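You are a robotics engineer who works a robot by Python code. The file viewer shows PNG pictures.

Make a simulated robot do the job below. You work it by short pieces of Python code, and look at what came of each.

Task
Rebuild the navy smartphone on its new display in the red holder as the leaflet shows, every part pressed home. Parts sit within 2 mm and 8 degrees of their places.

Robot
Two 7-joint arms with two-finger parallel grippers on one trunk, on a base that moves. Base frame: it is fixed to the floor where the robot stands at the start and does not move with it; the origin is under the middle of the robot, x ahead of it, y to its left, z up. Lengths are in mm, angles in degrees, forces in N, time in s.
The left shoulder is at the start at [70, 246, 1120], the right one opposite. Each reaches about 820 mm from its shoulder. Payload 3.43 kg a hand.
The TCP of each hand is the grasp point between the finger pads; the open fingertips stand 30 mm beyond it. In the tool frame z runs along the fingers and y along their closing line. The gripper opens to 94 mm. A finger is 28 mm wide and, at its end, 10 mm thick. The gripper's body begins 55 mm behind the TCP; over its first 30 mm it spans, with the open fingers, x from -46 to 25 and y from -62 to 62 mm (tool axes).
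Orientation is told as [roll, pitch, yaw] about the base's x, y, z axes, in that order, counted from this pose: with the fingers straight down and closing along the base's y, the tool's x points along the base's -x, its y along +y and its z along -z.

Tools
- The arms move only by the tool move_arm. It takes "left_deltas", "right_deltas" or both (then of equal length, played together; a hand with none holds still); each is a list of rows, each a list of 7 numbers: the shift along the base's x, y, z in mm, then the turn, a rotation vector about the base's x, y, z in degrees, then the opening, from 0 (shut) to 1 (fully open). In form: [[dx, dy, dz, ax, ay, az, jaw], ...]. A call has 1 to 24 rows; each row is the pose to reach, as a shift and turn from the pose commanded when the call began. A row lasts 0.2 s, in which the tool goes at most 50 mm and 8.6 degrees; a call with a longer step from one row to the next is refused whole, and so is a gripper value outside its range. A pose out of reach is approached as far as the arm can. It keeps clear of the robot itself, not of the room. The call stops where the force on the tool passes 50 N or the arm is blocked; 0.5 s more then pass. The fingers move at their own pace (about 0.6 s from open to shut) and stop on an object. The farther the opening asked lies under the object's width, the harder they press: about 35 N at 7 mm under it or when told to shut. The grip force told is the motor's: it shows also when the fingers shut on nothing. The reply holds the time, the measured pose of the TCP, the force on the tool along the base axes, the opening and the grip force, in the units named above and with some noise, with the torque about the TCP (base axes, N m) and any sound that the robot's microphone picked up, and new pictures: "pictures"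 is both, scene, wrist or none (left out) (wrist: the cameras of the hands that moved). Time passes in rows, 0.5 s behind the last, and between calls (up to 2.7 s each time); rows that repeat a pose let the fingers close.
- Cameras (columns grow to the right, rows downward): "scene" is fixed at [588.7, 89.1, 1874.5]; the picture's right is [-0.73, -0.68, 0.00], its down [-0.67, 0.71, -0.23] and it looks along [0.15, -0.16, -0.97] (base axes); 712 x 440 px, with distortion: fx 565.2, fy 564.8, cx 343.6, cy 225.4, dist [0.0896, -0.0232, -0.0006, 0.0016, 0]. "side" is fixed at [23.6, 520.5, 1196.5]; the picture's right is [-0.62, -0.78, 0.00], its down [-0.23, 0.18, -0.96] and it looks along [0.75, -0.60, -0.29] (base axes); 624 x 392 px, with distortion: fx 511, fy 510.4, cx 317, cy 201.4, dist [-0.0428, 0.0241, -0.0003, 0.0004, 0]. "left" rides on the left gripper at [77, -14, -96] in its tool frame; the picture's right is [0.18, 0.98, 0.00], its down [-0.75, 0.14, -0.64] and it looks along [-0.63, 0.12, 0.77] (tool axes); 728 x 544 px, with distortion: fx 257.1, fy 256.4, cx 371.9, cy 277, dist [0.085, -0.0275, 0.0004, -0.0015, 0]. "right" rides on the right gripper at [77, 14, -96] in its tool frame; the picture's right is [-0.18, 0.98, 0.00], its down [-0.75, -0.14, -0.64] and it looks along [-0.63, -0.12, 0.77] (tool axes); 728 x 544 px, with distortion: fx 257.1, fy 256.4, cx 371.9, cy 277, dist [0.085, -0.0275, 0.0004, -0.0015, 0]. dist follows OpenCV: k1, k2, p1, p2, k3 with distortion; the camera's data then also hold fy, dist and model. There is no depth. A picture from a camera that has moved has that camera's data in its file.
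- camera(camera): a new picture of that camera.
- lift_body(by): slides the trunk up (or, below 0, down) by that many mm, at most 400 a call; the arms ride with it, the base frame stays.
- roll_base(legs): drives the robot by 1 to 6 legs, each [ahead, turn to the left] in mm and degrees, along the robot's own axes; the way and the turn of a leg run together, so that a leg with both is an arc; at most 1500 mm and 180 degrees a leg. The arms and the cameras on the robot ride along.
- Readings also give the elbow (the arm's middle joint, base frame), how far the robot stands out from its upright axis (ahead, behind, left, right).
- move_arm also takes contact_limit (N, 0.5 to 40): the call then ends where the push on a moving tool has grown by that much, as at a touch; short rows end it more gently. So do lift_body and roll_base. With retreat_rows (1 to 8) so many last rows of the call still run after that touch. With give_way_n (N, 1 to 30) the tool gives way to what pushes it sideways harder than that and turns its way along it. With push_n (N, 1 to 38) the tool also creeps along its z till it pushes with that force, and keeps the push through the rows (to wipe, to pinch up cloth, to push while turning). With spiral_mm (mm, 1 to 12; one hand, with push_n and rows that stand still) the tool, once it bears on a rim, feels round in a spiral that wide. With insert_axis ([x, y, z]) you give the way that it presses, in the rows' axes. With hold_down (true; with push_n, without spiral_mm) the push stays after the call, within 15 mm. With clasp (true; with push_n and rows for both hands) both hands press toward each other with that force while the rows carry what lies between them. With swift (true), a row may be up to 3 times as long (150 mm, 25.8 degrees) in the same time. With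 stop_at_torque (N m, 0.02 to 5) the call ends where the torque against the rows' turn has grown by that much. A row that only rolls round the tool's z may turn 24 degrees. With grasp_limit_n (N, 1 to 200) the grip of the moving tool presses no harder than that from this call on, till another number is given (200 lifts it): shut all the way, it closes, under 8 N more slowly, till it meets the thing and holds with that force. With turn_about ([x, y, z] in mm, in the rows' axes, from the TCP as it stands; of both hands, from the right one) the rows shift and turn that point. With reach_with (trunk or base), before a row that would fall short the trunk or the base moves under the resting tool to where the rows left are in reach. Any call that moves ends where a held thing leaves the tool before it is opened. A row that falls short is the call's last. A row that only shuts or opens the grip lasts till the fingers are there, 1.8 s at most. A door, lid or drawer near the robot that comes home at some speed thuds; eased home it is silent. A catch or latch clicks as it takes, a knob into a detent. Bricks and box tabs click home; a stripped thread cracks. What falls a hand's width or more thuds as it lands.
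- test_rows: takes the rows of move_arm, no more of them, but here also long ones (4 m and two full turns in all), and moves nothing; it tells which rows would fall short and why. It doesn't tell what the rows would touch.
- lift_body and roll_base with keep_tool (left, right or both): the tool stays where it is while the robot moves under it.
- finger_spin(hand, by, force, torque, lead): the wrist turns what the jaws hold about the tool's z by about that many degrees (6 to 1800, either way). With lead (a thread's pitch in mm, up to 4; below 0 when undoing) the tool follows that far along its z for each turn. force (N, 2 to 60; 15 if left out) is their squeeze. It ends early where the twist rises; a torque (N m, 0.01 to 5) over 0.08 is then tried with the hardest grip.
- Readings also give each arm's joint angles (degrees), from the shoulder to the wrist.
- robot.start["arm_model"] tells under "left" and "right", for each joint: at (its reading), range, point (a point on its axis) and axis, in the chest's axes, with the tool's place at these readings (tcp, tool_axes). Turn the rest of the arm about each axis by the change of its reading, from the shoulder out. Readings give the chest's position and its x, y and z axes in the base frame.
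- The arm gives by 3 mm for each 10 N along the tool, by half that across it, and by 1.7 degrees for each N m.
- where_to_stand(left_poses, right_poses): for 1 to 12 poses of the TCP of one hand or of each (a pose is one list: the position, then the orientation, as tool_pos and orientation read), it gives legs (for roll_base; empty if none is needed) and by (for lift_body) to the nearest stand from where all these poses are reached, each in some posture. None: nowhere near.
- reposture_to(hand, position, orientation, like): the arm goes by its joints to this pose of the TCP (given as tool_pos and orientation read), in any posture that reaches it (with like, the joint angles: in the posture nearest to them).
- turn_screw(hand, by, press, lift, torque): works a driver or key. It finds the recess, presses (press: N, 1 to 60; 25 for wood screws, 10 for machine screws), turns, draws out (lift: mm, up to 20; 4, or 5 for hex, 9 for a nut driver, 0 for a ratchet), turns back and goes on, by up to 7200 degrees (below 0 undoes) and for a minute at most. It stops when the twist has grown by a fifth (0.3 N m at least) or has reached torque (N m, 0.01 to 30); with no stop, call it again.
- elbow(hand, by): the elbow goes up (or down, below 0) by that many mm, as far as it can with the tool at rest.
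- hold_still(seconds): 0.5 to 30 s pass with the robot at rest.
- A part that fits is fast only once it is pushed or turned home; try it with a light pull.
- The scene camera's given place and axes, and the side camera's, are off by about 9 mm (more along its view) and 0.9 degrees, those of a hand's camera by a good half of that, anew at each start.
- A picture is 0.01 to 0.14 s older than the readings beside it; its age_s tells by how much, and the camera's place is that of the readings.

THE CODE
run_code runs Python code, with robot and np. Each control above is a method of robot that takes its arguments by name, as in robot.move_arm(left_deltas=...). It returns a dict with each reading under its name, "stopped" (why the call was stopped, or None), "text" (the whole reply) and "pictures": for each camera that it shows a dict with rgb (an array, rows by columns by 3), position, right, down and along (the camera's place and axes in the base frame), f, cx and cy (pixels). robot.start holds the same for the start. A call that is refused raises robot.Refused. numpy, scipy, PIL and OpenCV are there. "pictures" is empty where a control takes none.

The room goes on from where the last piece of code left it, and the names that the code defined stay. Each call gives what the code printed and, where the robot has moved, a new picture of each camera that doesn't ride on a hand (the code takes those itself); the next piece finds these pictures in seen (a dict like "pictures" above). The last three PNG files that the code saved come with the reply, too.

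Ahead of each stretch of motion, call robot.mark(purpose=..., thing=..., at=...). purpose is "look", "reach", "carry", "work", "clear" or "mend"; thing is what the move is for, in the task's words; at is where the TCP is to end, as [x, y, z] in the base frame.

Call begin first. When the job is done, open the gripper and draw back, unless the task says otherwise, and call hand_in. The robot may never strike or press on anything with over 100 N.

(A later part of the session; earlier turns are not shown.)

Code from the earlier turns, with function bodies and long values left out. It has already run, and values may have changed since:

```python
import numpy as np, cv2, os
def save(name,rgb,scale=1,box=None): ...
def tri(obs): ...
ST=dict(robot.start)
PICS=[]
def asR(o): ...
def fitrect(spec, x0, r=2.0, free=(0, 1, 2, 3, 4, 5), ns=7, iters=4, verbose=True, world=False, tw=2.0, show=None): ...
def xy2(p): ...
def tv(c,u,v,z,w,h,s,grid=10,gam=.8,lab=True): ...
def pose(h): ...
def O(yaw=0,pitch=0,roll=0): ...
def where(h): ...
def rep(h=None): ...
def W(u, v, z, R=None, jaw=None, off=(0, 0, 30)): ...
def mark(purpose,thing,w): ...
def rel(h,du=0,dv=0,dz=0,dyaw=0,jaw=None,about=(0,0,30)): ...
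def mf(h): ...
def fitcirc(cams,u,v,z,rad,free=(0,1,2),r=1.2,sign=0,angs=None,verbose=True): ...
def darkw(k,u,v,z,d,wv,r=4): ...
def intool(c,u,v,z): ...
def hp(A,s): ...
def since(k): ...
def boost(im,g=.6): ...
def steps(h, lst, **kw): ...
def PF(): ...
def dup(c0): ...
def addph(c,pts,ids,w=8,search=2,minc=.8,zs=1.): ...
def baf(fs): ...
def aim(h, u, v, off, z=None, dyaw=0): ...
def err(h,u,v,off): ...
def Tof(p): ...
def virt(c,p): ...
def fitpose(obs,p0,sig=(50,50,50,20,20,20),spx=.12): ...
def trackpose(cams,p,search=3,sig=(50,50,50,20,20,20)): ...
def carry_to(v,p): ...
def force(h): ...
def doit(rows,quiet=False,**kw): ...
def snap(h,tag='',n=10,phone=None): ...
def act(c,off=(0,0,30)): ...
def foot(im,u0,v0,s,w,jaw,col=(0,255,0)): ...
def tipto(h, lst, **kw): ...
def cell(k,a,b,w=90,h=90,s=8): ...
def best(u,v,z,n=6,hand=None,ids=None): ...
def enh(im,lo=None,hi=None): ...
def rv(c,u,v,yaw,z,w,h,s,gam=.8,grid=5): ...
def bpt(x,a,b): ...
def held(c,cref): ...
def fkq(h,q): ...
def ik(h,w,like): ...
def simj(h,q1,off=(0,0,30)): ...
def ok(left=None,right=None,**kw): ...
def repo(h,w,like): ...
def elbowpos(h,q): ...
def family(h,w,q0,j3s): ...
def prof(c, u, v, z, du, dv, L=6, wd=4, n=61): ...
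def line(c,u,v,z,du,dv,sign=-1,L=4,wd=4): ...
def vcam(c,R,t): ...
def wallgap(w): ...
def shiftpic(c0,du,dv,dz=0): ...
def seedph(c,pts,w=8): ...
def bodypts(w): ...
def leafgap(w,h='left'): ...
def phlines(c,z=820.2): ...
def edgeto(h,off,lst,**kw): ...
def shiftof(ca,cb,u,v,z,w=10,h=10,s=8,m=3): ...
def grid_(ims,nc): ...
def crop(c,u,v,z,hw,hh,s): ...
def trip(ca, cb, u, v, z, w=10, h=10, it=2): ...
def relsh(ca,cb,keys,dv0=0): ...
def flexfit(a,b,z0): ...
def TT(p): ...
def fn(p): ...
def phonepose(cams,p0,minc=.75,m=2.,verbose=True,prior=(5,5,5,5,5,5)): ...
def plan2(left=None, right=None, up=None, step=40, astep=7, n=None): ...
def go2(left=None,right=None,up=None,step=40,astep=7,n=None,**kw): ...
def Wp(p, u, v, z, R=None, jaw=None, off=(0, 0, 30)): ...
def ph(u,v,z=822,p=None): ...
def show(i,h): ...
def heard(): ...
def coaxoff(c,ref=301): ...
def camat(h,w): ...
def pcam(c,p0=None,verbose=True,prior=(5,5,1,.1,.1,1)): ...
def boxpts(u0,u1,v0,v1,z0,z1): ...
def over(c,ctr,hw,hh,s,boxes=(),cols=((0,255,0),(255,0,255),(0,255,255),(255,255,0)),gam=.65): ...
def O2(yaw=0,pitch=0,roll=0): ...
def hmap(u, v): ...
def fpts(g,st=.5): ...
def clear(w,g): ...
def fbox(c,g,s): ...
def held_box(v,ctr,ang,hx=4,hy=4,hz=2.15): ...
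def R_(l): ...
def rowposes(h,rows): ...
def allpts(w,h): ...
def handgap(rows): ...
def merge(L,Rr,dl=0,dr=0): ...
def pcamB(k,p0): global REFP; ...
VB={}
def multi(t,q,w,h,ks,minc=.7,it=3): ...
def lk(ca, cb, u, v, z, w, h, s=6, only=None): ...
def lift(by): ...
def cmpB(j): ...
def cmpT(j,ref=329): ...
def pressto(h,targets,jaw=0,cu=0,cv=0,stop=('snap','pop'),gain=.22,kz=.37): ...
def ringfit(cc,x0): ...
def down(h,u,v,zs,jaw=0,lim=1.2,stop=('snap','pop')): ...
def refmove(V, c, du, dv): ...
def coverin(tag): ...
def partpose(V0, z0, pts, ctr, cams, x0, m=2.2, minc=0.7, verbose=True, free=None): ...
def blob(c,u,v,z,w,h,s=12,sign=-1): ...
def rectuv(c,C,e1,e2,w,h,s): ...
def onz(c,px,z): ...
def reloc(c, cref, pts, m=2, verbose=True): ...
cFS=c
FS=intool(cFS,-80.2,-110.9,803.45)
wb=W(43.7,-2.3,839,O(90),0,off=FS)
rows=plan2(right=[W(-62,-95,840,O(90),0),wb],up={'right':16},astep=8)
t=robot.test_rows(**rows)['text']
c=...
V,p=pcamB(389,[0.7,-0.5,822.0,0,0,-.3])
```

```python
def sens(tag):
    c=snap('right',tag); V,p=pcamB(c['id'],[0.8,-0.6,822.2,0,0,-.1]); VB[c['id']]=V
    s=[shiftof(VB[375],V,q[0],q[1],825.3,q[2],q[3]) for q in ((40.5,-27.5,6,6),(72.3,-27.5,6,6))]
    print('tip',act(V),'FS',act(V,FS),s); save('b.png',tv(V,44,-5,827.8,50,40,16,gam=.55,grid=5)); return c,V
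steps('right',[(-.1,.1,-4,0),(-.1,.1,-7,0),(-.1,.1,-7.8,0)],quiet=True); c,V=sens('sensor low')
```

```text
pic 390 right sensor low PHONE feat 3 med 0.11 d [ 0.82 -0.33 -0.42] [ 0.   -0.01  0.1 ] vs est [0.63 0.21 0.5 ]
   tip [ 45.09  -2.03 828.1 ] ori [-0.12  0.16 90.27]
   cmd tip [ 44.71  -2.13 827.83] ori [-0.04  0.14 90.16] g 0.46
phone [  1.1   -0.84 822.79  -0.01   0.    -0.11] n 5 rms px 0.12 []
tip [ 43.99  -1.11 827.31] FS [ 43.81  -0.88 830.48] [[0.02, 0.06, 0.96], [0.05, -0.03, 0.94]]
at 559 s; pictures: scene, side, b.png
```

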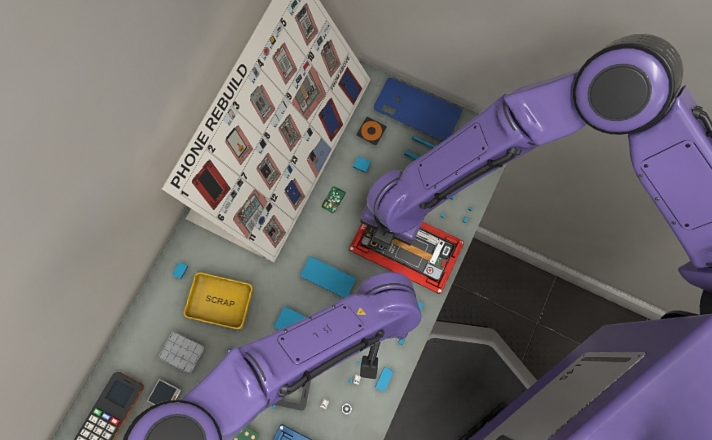

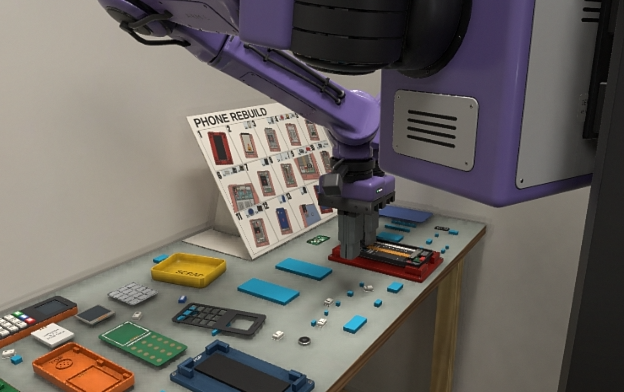

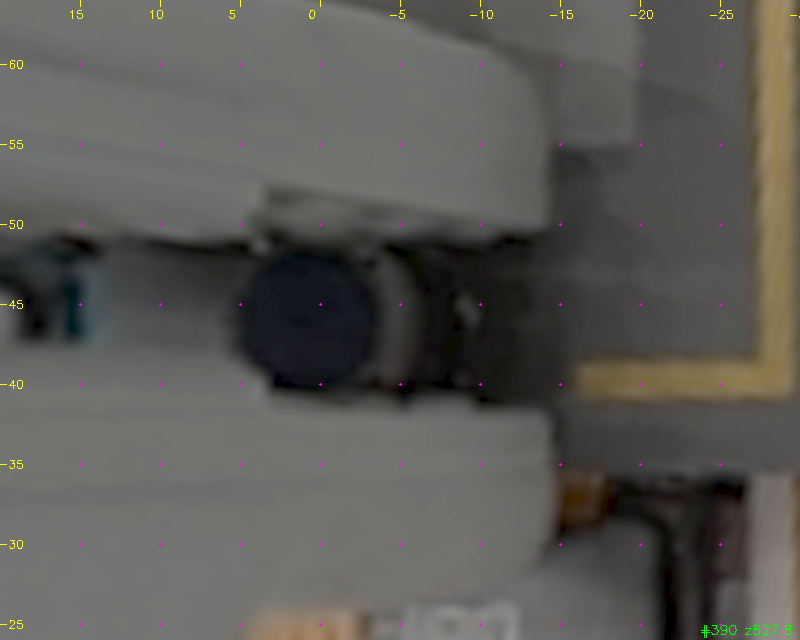

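```python
steps('right',[(-.4,-.5,-.6,0)]+[(-.4,-.5,-1.2,0)]*3,quiet=True); print(mf('right'),heard()); c,V=sens('sensor lower')
```

```text
[ 0.19 -0.05  0.31] []
pic 391 right sensor lower PHONE feat 3 med 0.08 d [ 0.6  -0.17 -0.22] [ 0.   -0.    0.08] vs est [-0.15  0.25  0.04]
   tip [ 44.22  -2.35 826.7 ] ori [-0.21  0.12 90.25]
   cmd tip [ 44.26  -2.53 826.68] ori [-0.1   0.13 90.19] g 0.33
phone [  1.07  -0.79 822.73  -0.     0.    -0.11] n 5 rms px 0.11 []
tip [ 43.15  -1.47 825.98] FS [ 42.96  -1.24 829.14] [[0.06, -0.03, 0.94], [0.04, -0.09, 0.93]]
at 560 s; pictures: scene, side, b.png
```

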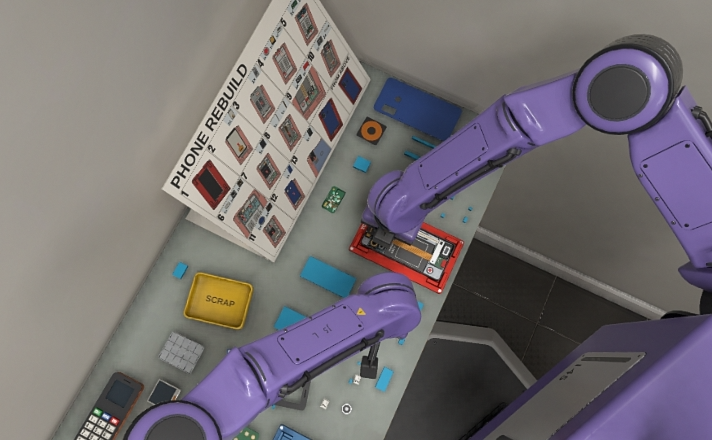

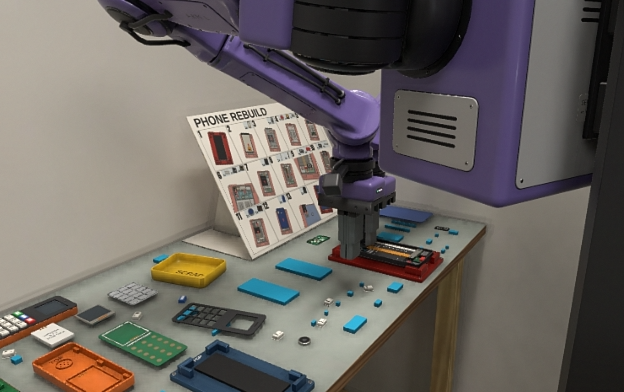

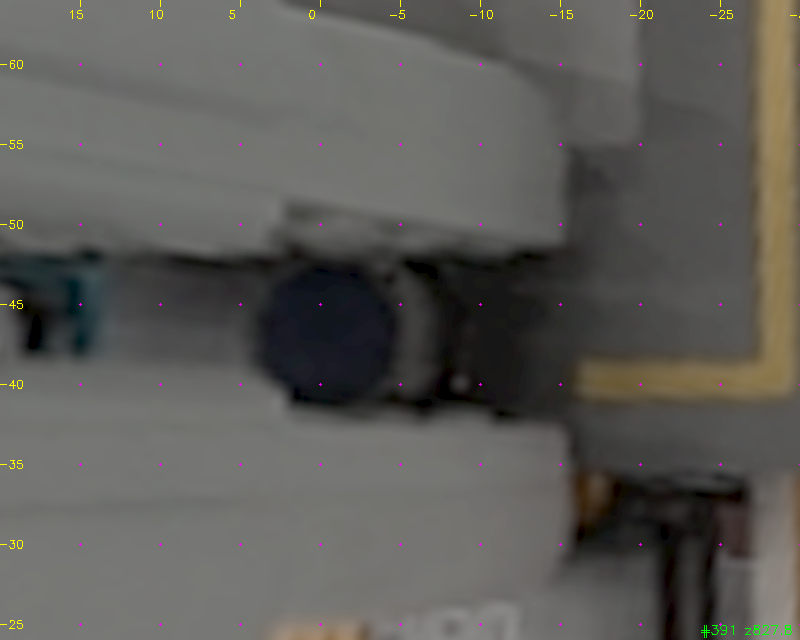

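```python
steps('right',[(.25,-.1,-.35,0)]+[(.25,-.1,-.7,0)]*3,quiet=True); print(mf('right'),heard()); c,V=sens('sensor lower 2')
```

```text
[-0.44  1.25  0.96] []
pic 392 right sensor lower 2 table feat 28 med 0.10 d [-0.01 -0.58 -0.74] [-0.01  0.03  0.04] vs est [-0.81 -0.76 -0.46]
   tip [ 43.7   -3.39 825.54] ori [-0.18  0.1  90.17]
   cmd tip [ 43.88  -3.21 825.65] ori [-0.14  0.12 90.18] g 0.75
phone [  0.14  -1.22 822.37  -0.01   0.01  -0.14] n 5 rms px 0.11 []
tip [ 43.57  -2.06 825.17] FS [ 43.38  -1.83 828.34] [[0.03, -0.16, 0.94], [0.01, -0.27, 0.94]]
at 561 s; pictures: scene, side, b.png
```

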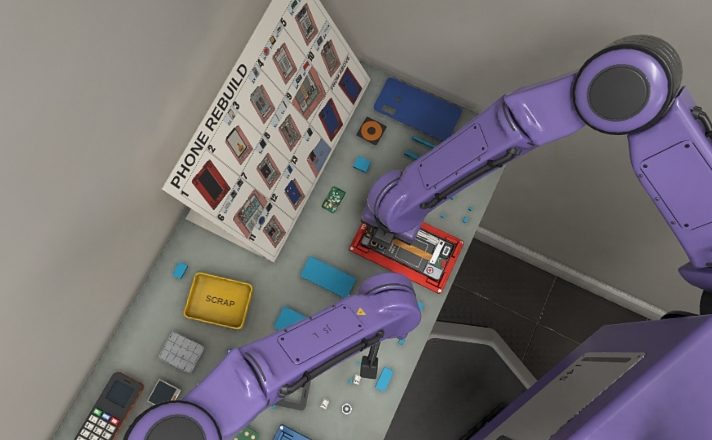

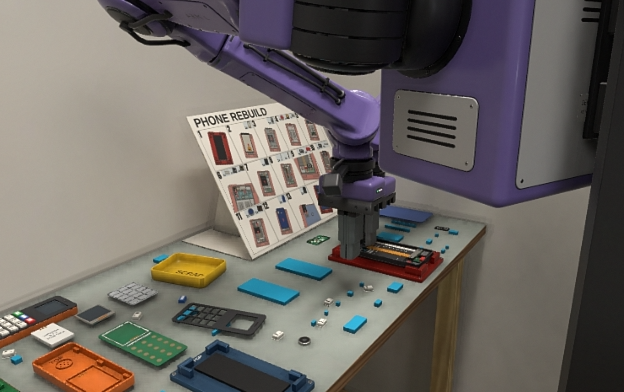

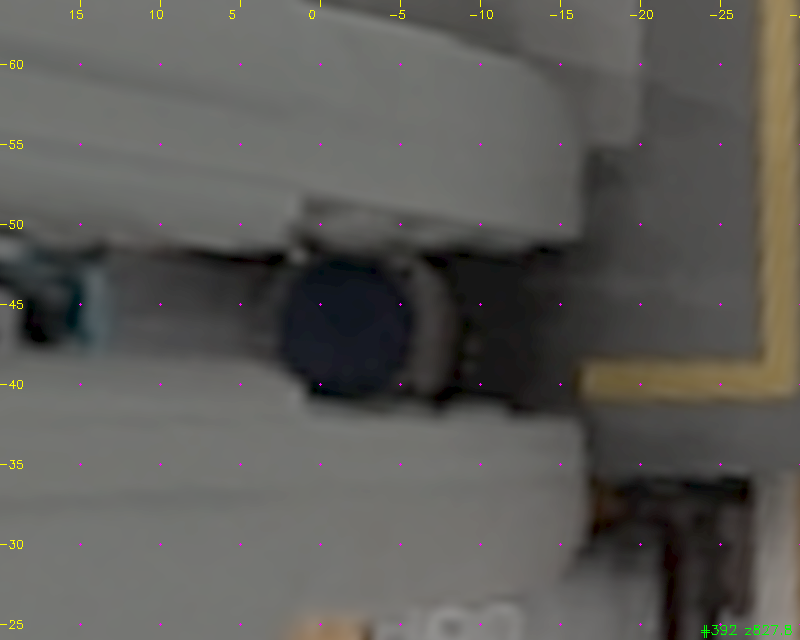

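```python
mark('clear','fingerprint sensor',rel('right',0,.4,.2))
steps('right',[(0,.4,.2,0),(0,.4,.2,14.5),(0,.4,.2,14.5),(0,.4,.2,14.5)],quiet=True); rep('right'); print(mf('right'),heard()); c,V=sens('sensor let go')
for z in (827.8,829): fitcirc([V],43.3,-1.3,z,4.35,r=.8,sign=1)
```

```text
right tip [ 43.86  -2.8  825.89] ori [-0.14  0.12 90.18] | read tip [ 43.56  -2.74 826.29] F [0.1 0.6 0.1] T [-0.   -0.01  0.  ] open 14.1 grip 0.1 q [107, 8, 39, 99, -62, -48, -28] elb [-130, -155, 1292]
  t 561.7 stopped: None chest z 1229.4 ["right joints allow a turn about the tool's z of: [180.0, -150.0]"]
[0.11 0.07 0.24] []
pic 393 right sensor let go PHONE feat 3 med 0.19 d [ 0.86 -0.1  -0.54] [ 0.   -0.03  0.12] vs est [ 0.72  0.02 -0.33]
   tip [ 44.62  -2.78 825.56] ori [-0.23  0.11 90.29]
   cmd tip [ 44.43  -2.79 825.63] ori [-0.17  0.11 90.21] g 0.78
phone [  0.9   -0.59 822.35  -0.     0.    -0.07] n 5 rms px 0.12 []
tip [ 43.72  -2.13 825.21] FS [ 43.54  -1.91 828.38] [[0.07, -0.05, 0.95], [0.09, -0.11, 0.94]]
circle u 42.85 v -0.32 D 8.86 z 827.80 rms 0.16 n 24
circle u 42.78 v -1.07 D 8.80 z 829.00 rms 0.17 n 24
at 562 s; pictures: scene, side, b.png
```

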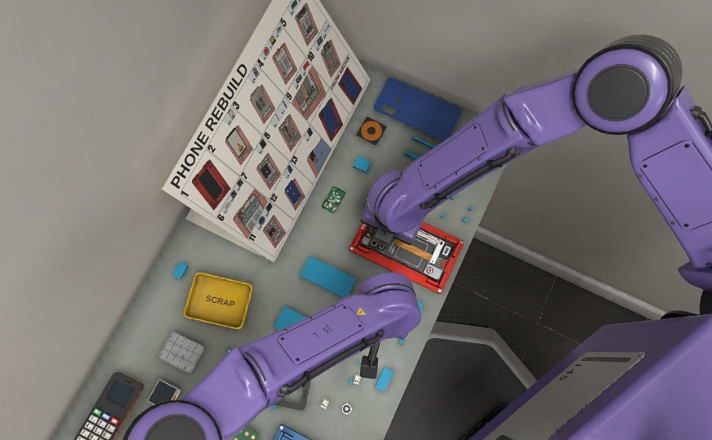

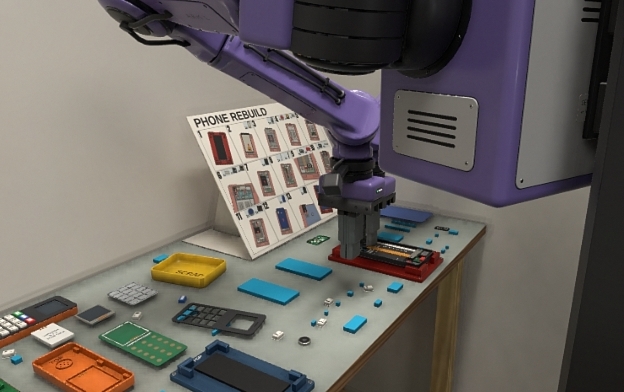

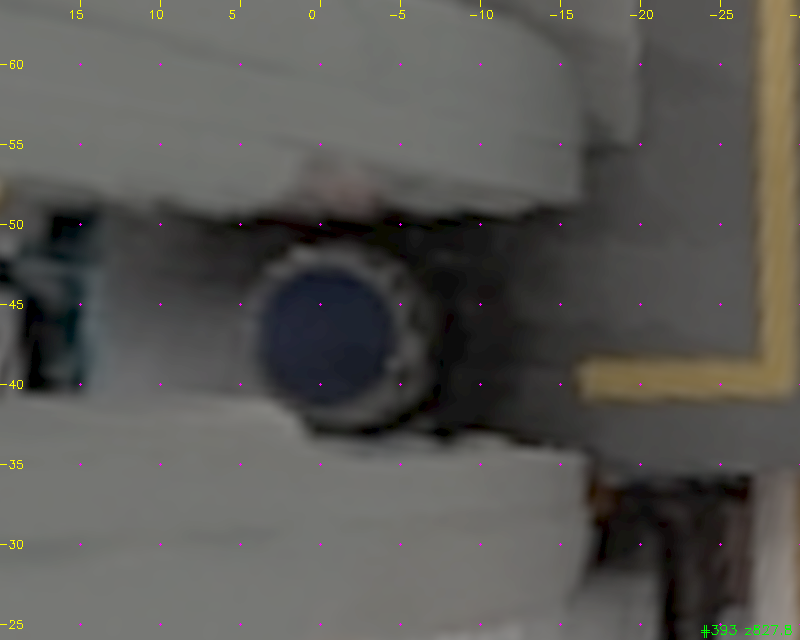

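```python
mark('work','fingerprint sensor',rel('right',-.5,.6,1.5))
steps('right',[(0,0,3,14.5),(0,0,6,14.5),(-.5,.6,6.5,0),(-.5,.6,6.5,0),(-.5,.6,5.2,0),(-.5,.6,4.2,0),(-.5,.6,4.2,0),(-.5,.6,4.2,0)],quiet=True,grasp_limit_n=30); rep('right'); print(mf('right'),heard()); c,V=sens('sensor pre-press')
```

```text
right tip [ 43.89  -2.18 829.94] ori [-0.18  0.11 90.21] | read tip [ 43.5   -2.14 831.16] F [ 0.4 -0.1  0. ] T [0.01 0.02 0.02] open 0.1 grip 6.9 q [108, 8, 39, 100, -62, -48, -28] elb [-127, -155, 1298]
  t 564.0 stopped: None chest z 1229.4 ["right joints allow a turn about the tool's z of: [180.0, -150.0]"]
[ 0.08 -0.04  0.15] []
pic 394 right sensor pre-press PHONE feat 4 med 0.14 d [ 0.43  0.3  -0.62] [-0.   -0.03  0.12] vs est [0.11 0.31 0.31]
   tip [ 44.06  -1.87 830.25] ori [-0.29  0.1  90.29]
   cmd tip [ 43.96  -2.04 830.08] ori [-0.21  0.11 90.23] g 0.44
phone [  1.    -0.75 822.59  -0.     0.    -0.1 ] n 6 rms px 0.12 []
tip [ 43.06  -1.04 829.66] FS [ 42.87  -0.81 832.83] [[0.09, 0.05, 0.95], [0.13, -0.01, 0.93]]
at 564 s; pictures: scene, side, b.png
```

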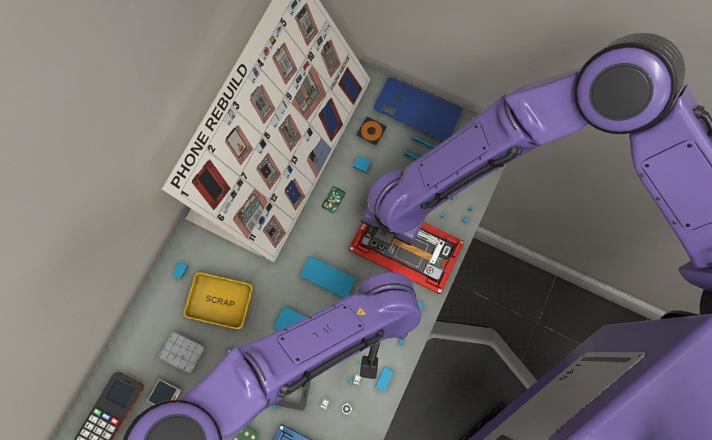

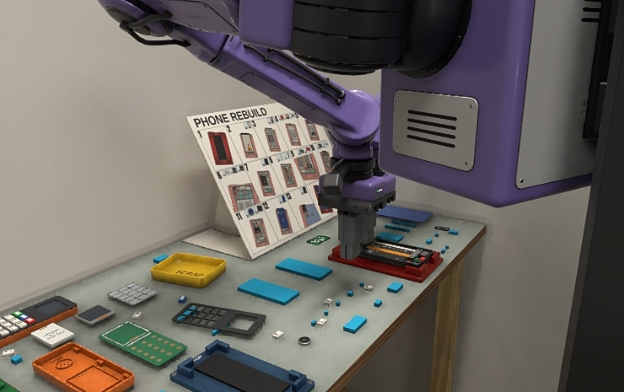

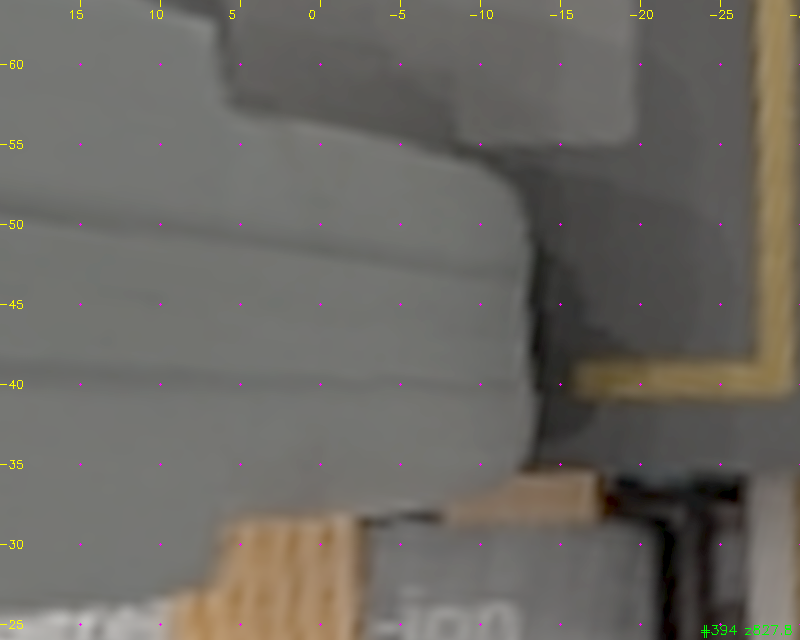

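```python
t=xy2(pose('right')[0]+pose('right')[1]@[0,0,30])
down('right',t[0],t[1]-.1,[828.3,827.6,827.0,826.5])
if not heard(): hs=pressto('right',(2.3,3.1,3.9),0)
show(-1,'right'); c,V=sens('sensor pressed')
```

```text
828.3 tip [ 43.91  -2.09 828.31] ori [-0.21  0.11 90.23] [-0.12 -0.05  0.68] []
827.6 tip [ 43.91  -2.12 827.62] ori [-0.21  0.11 90.23] [-0.37 -0.08  0.97] ['heard: snap']
-1 565.4 tip [ 42.8  -0.9 826.6] cnr [ 52.9 -14.9 826.7] [-0.2   0.1  90.24] F [-0.  -0.1  0.4] mean [-0.37 -0.08  0.97] T [ 0.01 -0.    0.  ] 0.1 None ['heard: snap']
pic 395 right sensor pressed PHONE feat 3 med 0.10 d [ 0.77 -0.08 -0.31] [ 0.   -0.01  0.1 ] vs est [-0.06  0.49 -0.3 ]
   tip [ 43.84  -1.65 827.32] ori [-0.18  0.15 90.3 ]
   cmd tip [ 43.89  -1.96 827.52] ori [-0.2   0.12 90.25] g 0.32
phone [  0.93  -0.68 822.48  -0.01   0.    -0.15] n 6 rms px 0.11 []
tip [ 42.91  -0.86 826.85] FS [ 42.73  -0.63 830.01] [[0.06, 0.1, 0.94], [0.08, 0.03, 0.94]]
at 565 s; pictures: scene, side, b.png
```

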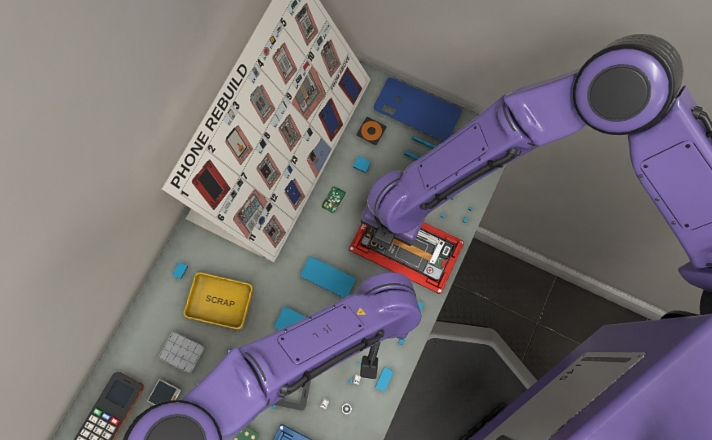

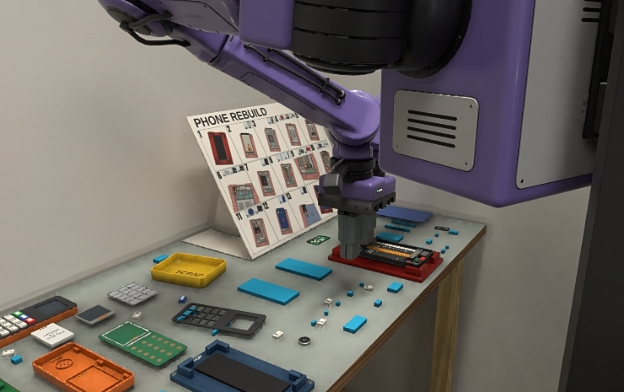

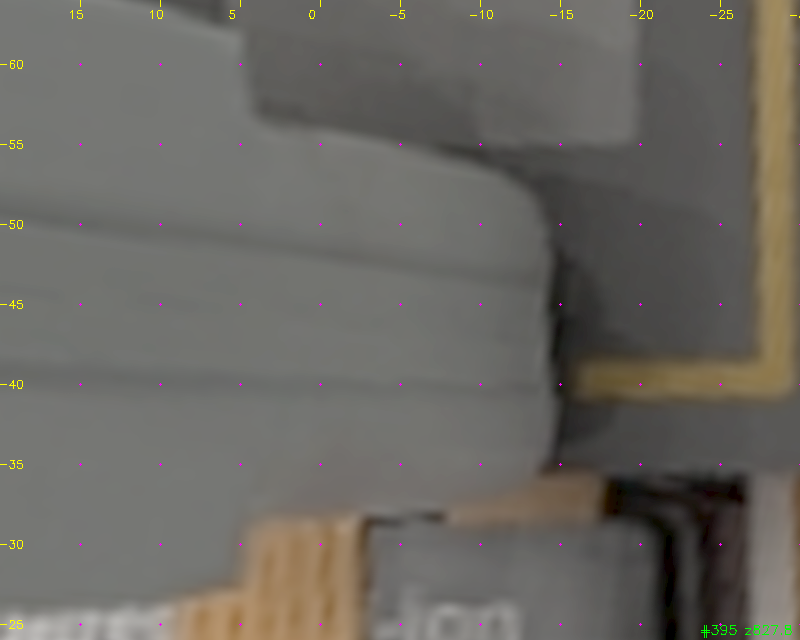

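```python
print(best(159.3,-180,809,16))
ks=[356,358,366,375,376,33,171,173]
save('a.png',grid_([tv(k,159.3,-180,809,64,64,7,gam=.6) for k in ks],4))
save('b.png',np.hstack([cell(265,-137,72,22,22,30),cell(10,-137,72,22,22,30),cell(389,-137,72,22,22,30)]))
save('c.png',np.hstack([cell(265,-160,108,40,40,20),cell(186,-160,108,40,40,20)]))
```

```text
[(179, 365, 'right', [282, 271], 'cover held look'), (180, 358, 'right', [282, 272], 'around cover'), (180, 360, 'right', [281, 271], 'cover pinched'), (193, 356, 'right', [290, 259], 'over cover'), (244, 185, 'right', [429, 327], 'over coax'), (258, 33, 'right', [132, 261], 'above motor'), (278, 253, 'left', [76, 324], 'front camera pressed 4'), (279, 255, 'left', [74, 325], 'front camera pressed 5'), (279, 262, 'left', [53, 330], 'front camera over pocket 2'), (285, 256, 'left', [64, 322], 'beside front camera'), (285, 264, 'left', [71, 322], 'front camera in 2'), (286, 251, 'left', [81, 316], 'over front camera'), (286, 258, 'left', [82, 317], 'over front camera 2'), (288, 76, 'left', [86, 300], 'around tipped camera'), (288, 77, 'left', [87, 300], 'tipped camera gripped'), (289, 34, 'right', [39, 258], 'above motor')]
at 565 s; pictures: a.png, b.png, c.png
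```

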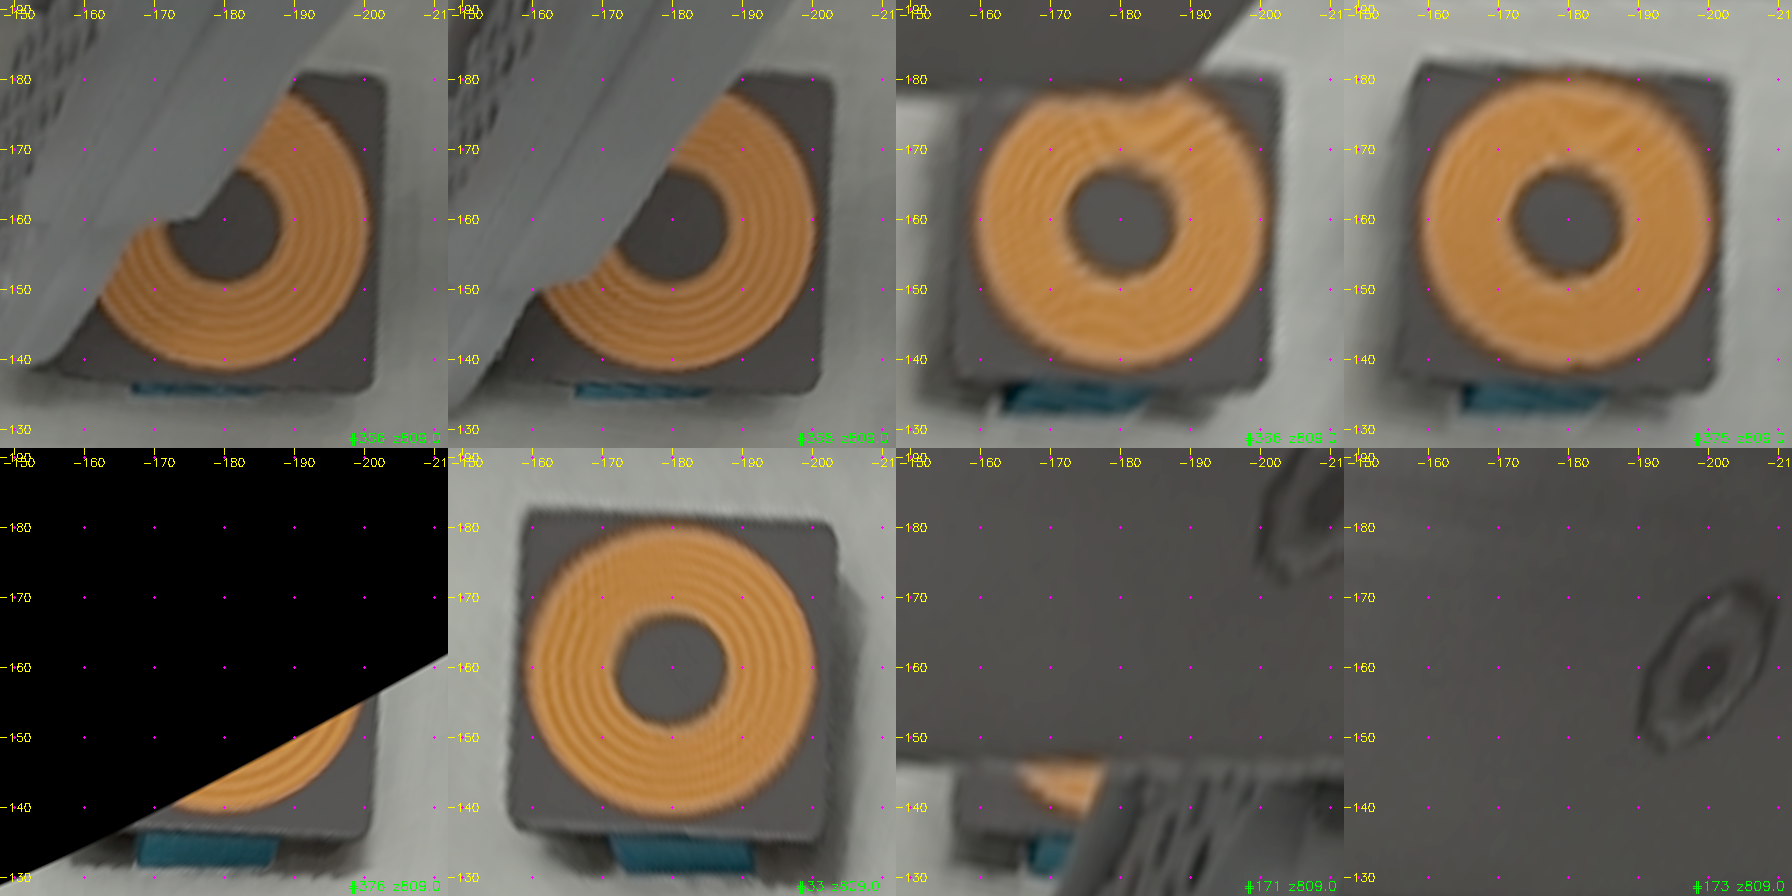

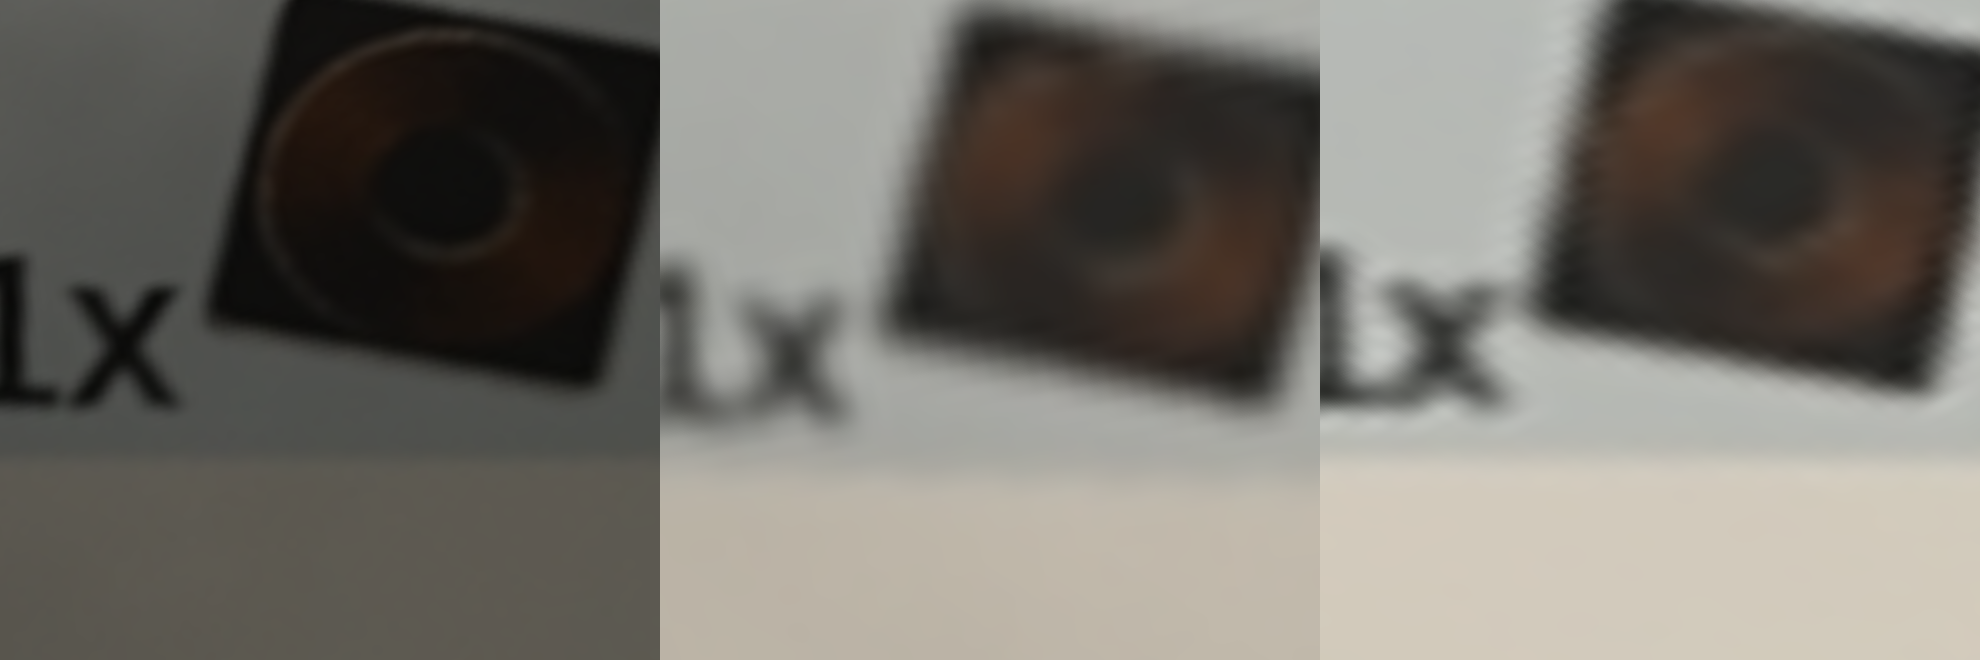

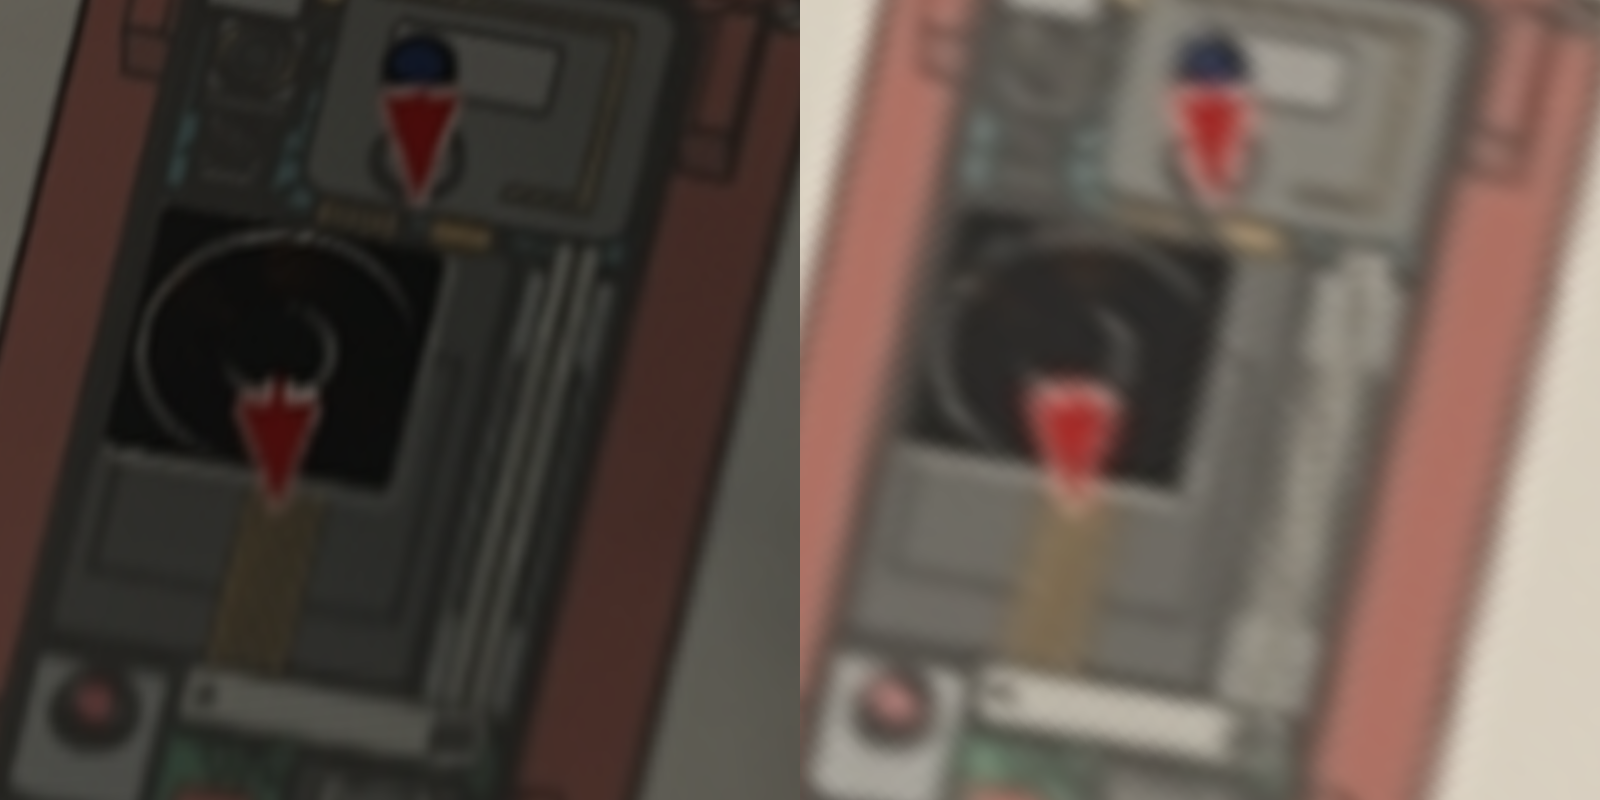

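```python
x=fitcirc([356,358,375,33],159.3,-179.8,809,8.0,free=(0,1,2,3),r=1,angs=np.arange(150,400,12)); 
x=fitcirc([356,358,375,33],159.3,-179.8,809,20.4,free=(0,1,2,3),r=1,angs=np.arange(170,330,8))
spec=[(356,'B',-18,-9,0),(356,'R',-18,18,0),(356,'T',-20,-12,0),(358,'R',-18,18,0),(358,'T',-20,-12,0),(375,'T',-18,18,0),(375,'L',-18,18,0),(375,'R',-18,18,0),(33,'T',-18,18,0),(33,'L',-18,18,0),(33,'R',-18,18,0),(33,'B',13,19,0),(376,'B',-19,-10,0)]
xC=fitrect(spec,[159.3,-179.9,-2.3,22.5,22.3,808.8],free=(0,1,2,3,4,5),r=1.2)
for k in (389,391,395,375):
    V_=VB[k]; 
    T_=[line(V_,10.3,v_,823.1,1,0,sign=1,L=2.5,wd=6)[0] for v_ in (25,-8)]
    B_=[line(V_,-37.3,v_,823.1,1,0,sign=1,L=3,wd=6)[0] for v_ in (25,-8)] if k!=375 else None
    L_=[line(V_,u_,31.7,823.1,0,1,sign=1,L=2.5,wd=6)[1] for u_ in (3,-25)]
    R_2=[line(V_,u_,-15.3,823.1,0,1,sign=1,L=2.5,wd=6)[1] for u_ in (3,-25)]
    print(k,T_,B_,L_,R_2)
save('a.png',tv(VB[389],-20,0,823.1,90,110,9))
```

```text
circle u 158.99 v -179.73 D 16.67 z 809.36 rms 0.21 n 84
circle u 159.14 v -179.70 D 41.02 z 809.26 rms 0.13 n 80
u 159.28 v -179.73 yaw -3.13 L 45.96 W 46.01 z 808.64 | 356B 0.33~0.09 356R 0.08~0.09 356T -0.11~0.08 358R -0.04~0.04 358T -0.14~0.09 375T 0.04~0.15 375L 0.24~0.11 375R -0.05~0.11 33T 0.24~0.09 33L -0.25~0.06 33R 0.03~0.32 33B -0.04~0.47 376B -0.70~0.07
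389 [10.79, 11.01] [-36.24, -35.93] [32.04, 31.67] [-14.81, -15.13]
391 [10.75, 11.1] [-36.3, -35.94] [32.02, 31.72] [-14.87, -15.16]
395 [10.82, 10.98] [-36.31, -35.94] [31.95, 31.8] [-14.89, -15.2]
375 [10.63, 11.06] None [32.16, 31.89] [-14.88, -15.17]
at 565 s; pictures: a.png
```

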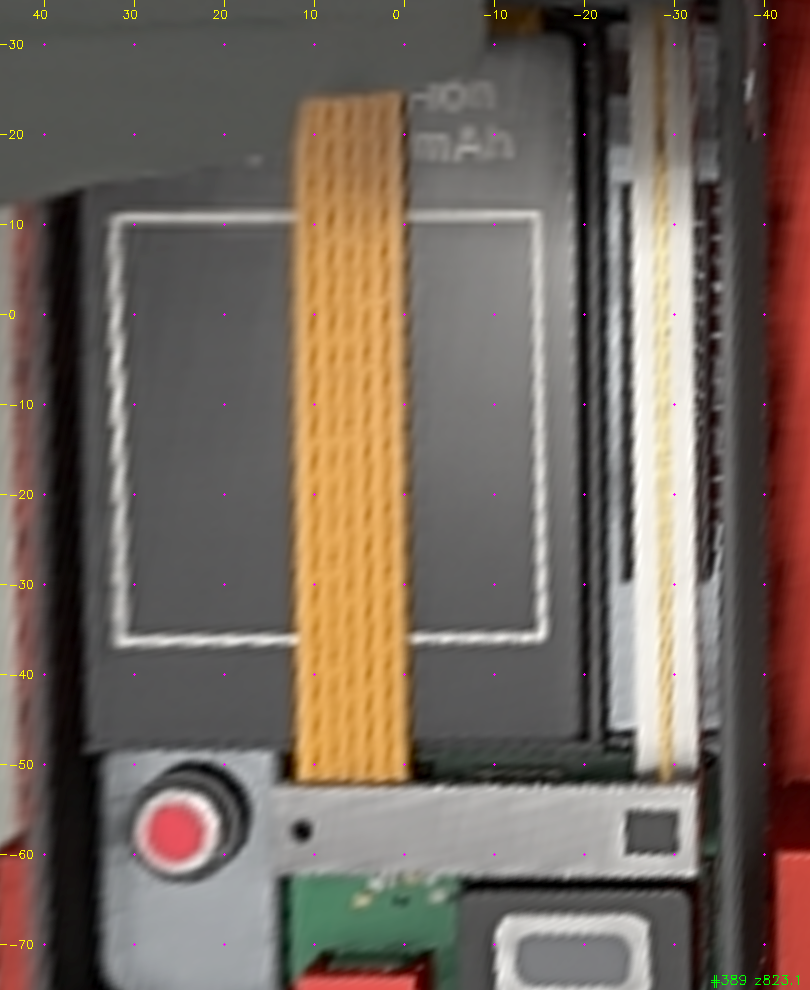

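```python
mark('clear','fingerprint sensor',rel('right',0,0,14))
r=steps('right',[(0,0,z,0) for z in (.4,.9,1.6,4,9,14)],quiet=True); print(heard(),where('right'))
c=snap('right','sensor after'); V,p=pcamB(c['id'],[0.8,-0.6,822.2,0,0,-.1]); VB[c['id']]=V
wC=W(159.2,-179.7,806.6,O(87.3),52)
mark('reach','coil',wC)
rows=plan2(right=[W(140,-155,842,O(87.3),54),W(159.2,-179.7,828,O(87.3),54),W(159.2,-179.7,814,O(87.3),54)],astep=8); print(len(rows['right_deltas']),handgap(rows)); t=robot.test_rows(**rows)['text']; print(t)
print([leafgap(w,'right')[0] for w in rowposes('right',rows)],leafgap(wC,'right'))
if 'every row' in t and not any('pop' in h for h in heard()):
    r=doit(rows); c=snap('right','over coil'); print(heard())
    save('a.png',c['rgb'],2); save('b.png',tv(c,159.2,-179.7,809,70,80,10,gam=.7))
```

```text
[] tip [ 43.9   -1.93 841.5 ] ori [-0.21  0.12 90.24]
pic 396 right sensor after PHONE feat 3 med 0.23 d [-0.15 -0.64 -0.2 ] [ 0.   -0.01  0.17] vs est [ 0.18  0.22 -0.87]
   tip [ 44.12  -1.71 840.64] ori [-0.29  0.12 90.33]
   cmd tip [ 43.96  -1.87 841.27] ori [-0.24  0.12 90.27] g 0.26
phone [  0.81  -0.56 822.2   -0.     0.    -0.12] n 6 rms px 0.13 []
8 [69, 95, 128, 154, 184, 215, 238, 239]
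every row is in reach
[144.4, 129.5, 112.6, 95.7, 78.9, 60.9, 39.5, 33.9] (30.2, 891.6)
right tip [ 158.81 -179.89  814.48] ori [ 0.06 -0.01 87.29] | read tip [ 157.79 -180.3   815.56] F [-0.  -0.1  0.2] T [0.01 0.03 0.02] open 53.9 grip 0.1 q [90, 13, 47, 51, -41, -68, -65] elb [-129, -175, 1203]
  t 569.2 stopped: None chest z 1226.1 ["right joints allow a turn about the tool's z of: [260.0, -110.0]"]
pic 397 right over coil table feat 10 med 0.26 d [ 0.17 -0.   -0.4 ] [ 0.06  0.03 -0.03] vs est [-0.54 -0.32  0.51]
   tip [ 158.05 -180.13  814.99] ori [ 0.49 -0.15 87.2 ]
   cmd tip [ 158.28 -180.14  814.92] ori [ 0.19 -0.05 87.26] g 0.87
[]
at 569 s; pictures: scene, side, a.png, b.png
```

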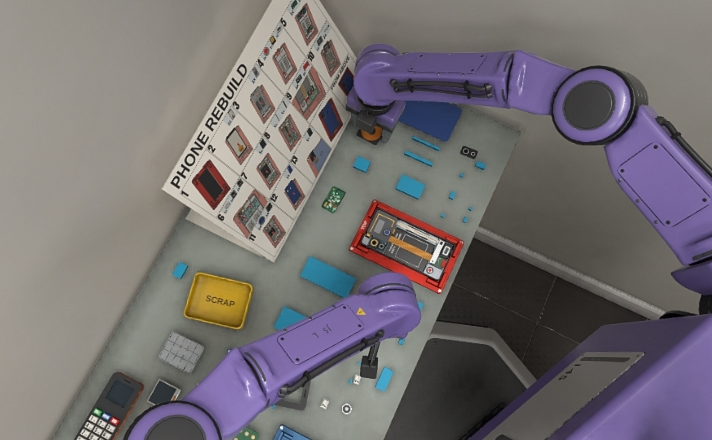

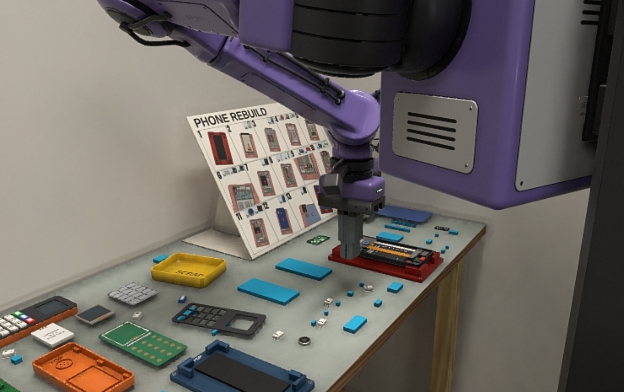

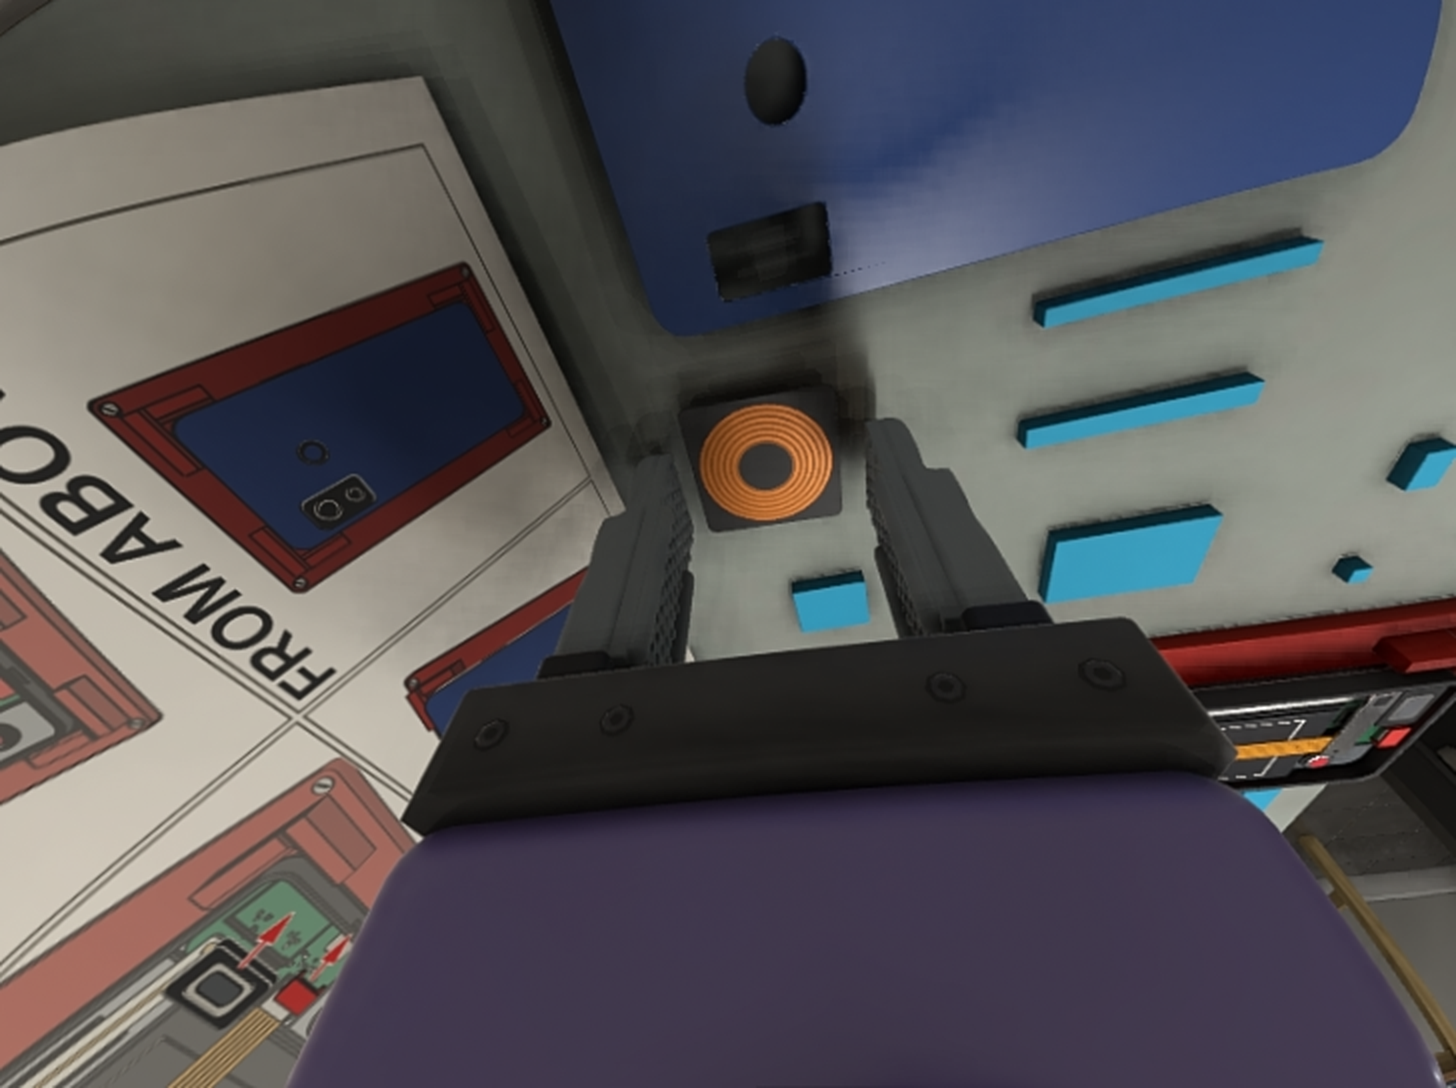

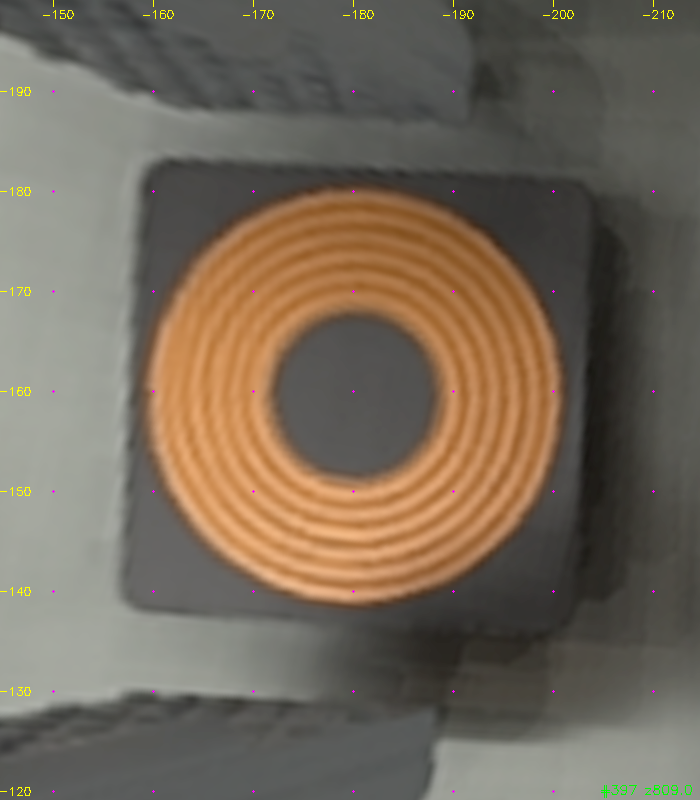

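```python
def coilfit(c,u,v,z):
    x=fitcirc([c],u,v,z,20.5,r=1.0); y=fitcirc([c],u,v,z,8.3,r=1.0); return x
x=coilfit(c,159.4,-180,809.26); fitcirc([c],140.5,-263.4,809.23,5.9,r=1.5)
xr=fitrect([(c,'T',-18,18,0),(c,'B',-5,18,0),(c,'L',-18,18,0)],[159.4,-180,-2.8,22.5,22.5,809],free=(0,1,2,3),r=1)
print(trip(PICS[397],PICS[358],159.4,-186,809.2,10,20), trip(PICS[397],PICS[358],147,-236,809.2,22,36),trip(PICS[397],PICS[358],140.5,-263.4,809.2,16,16))
```

```text
circle u 159.60 v -180.33 D 40.93 z 809.26 rms 0.07 n 24
circle u 159.37 v -180.36 D 17.70 z 809.26 rms 0.12 n 24
circle u 140.91 v -263.73 D 12.18 z 809.23 rms 0.05 n 24
u 159.57 v -180.04 yaw -2.94 L 45.82 W 45.00 z 809.00 | 397T 0.02~0.03 397B -0.02~0.27 397L -0.01~0.10
([159.25, -185.73, 808.42], 0.96, 0.1) ([146.7, -236.11, 808.93], 0.61, 0.3) ([140.1, -263.61, 809.15], 0.84, 0.5)
at 569 s; pictures: none, as the robot has not moved
```

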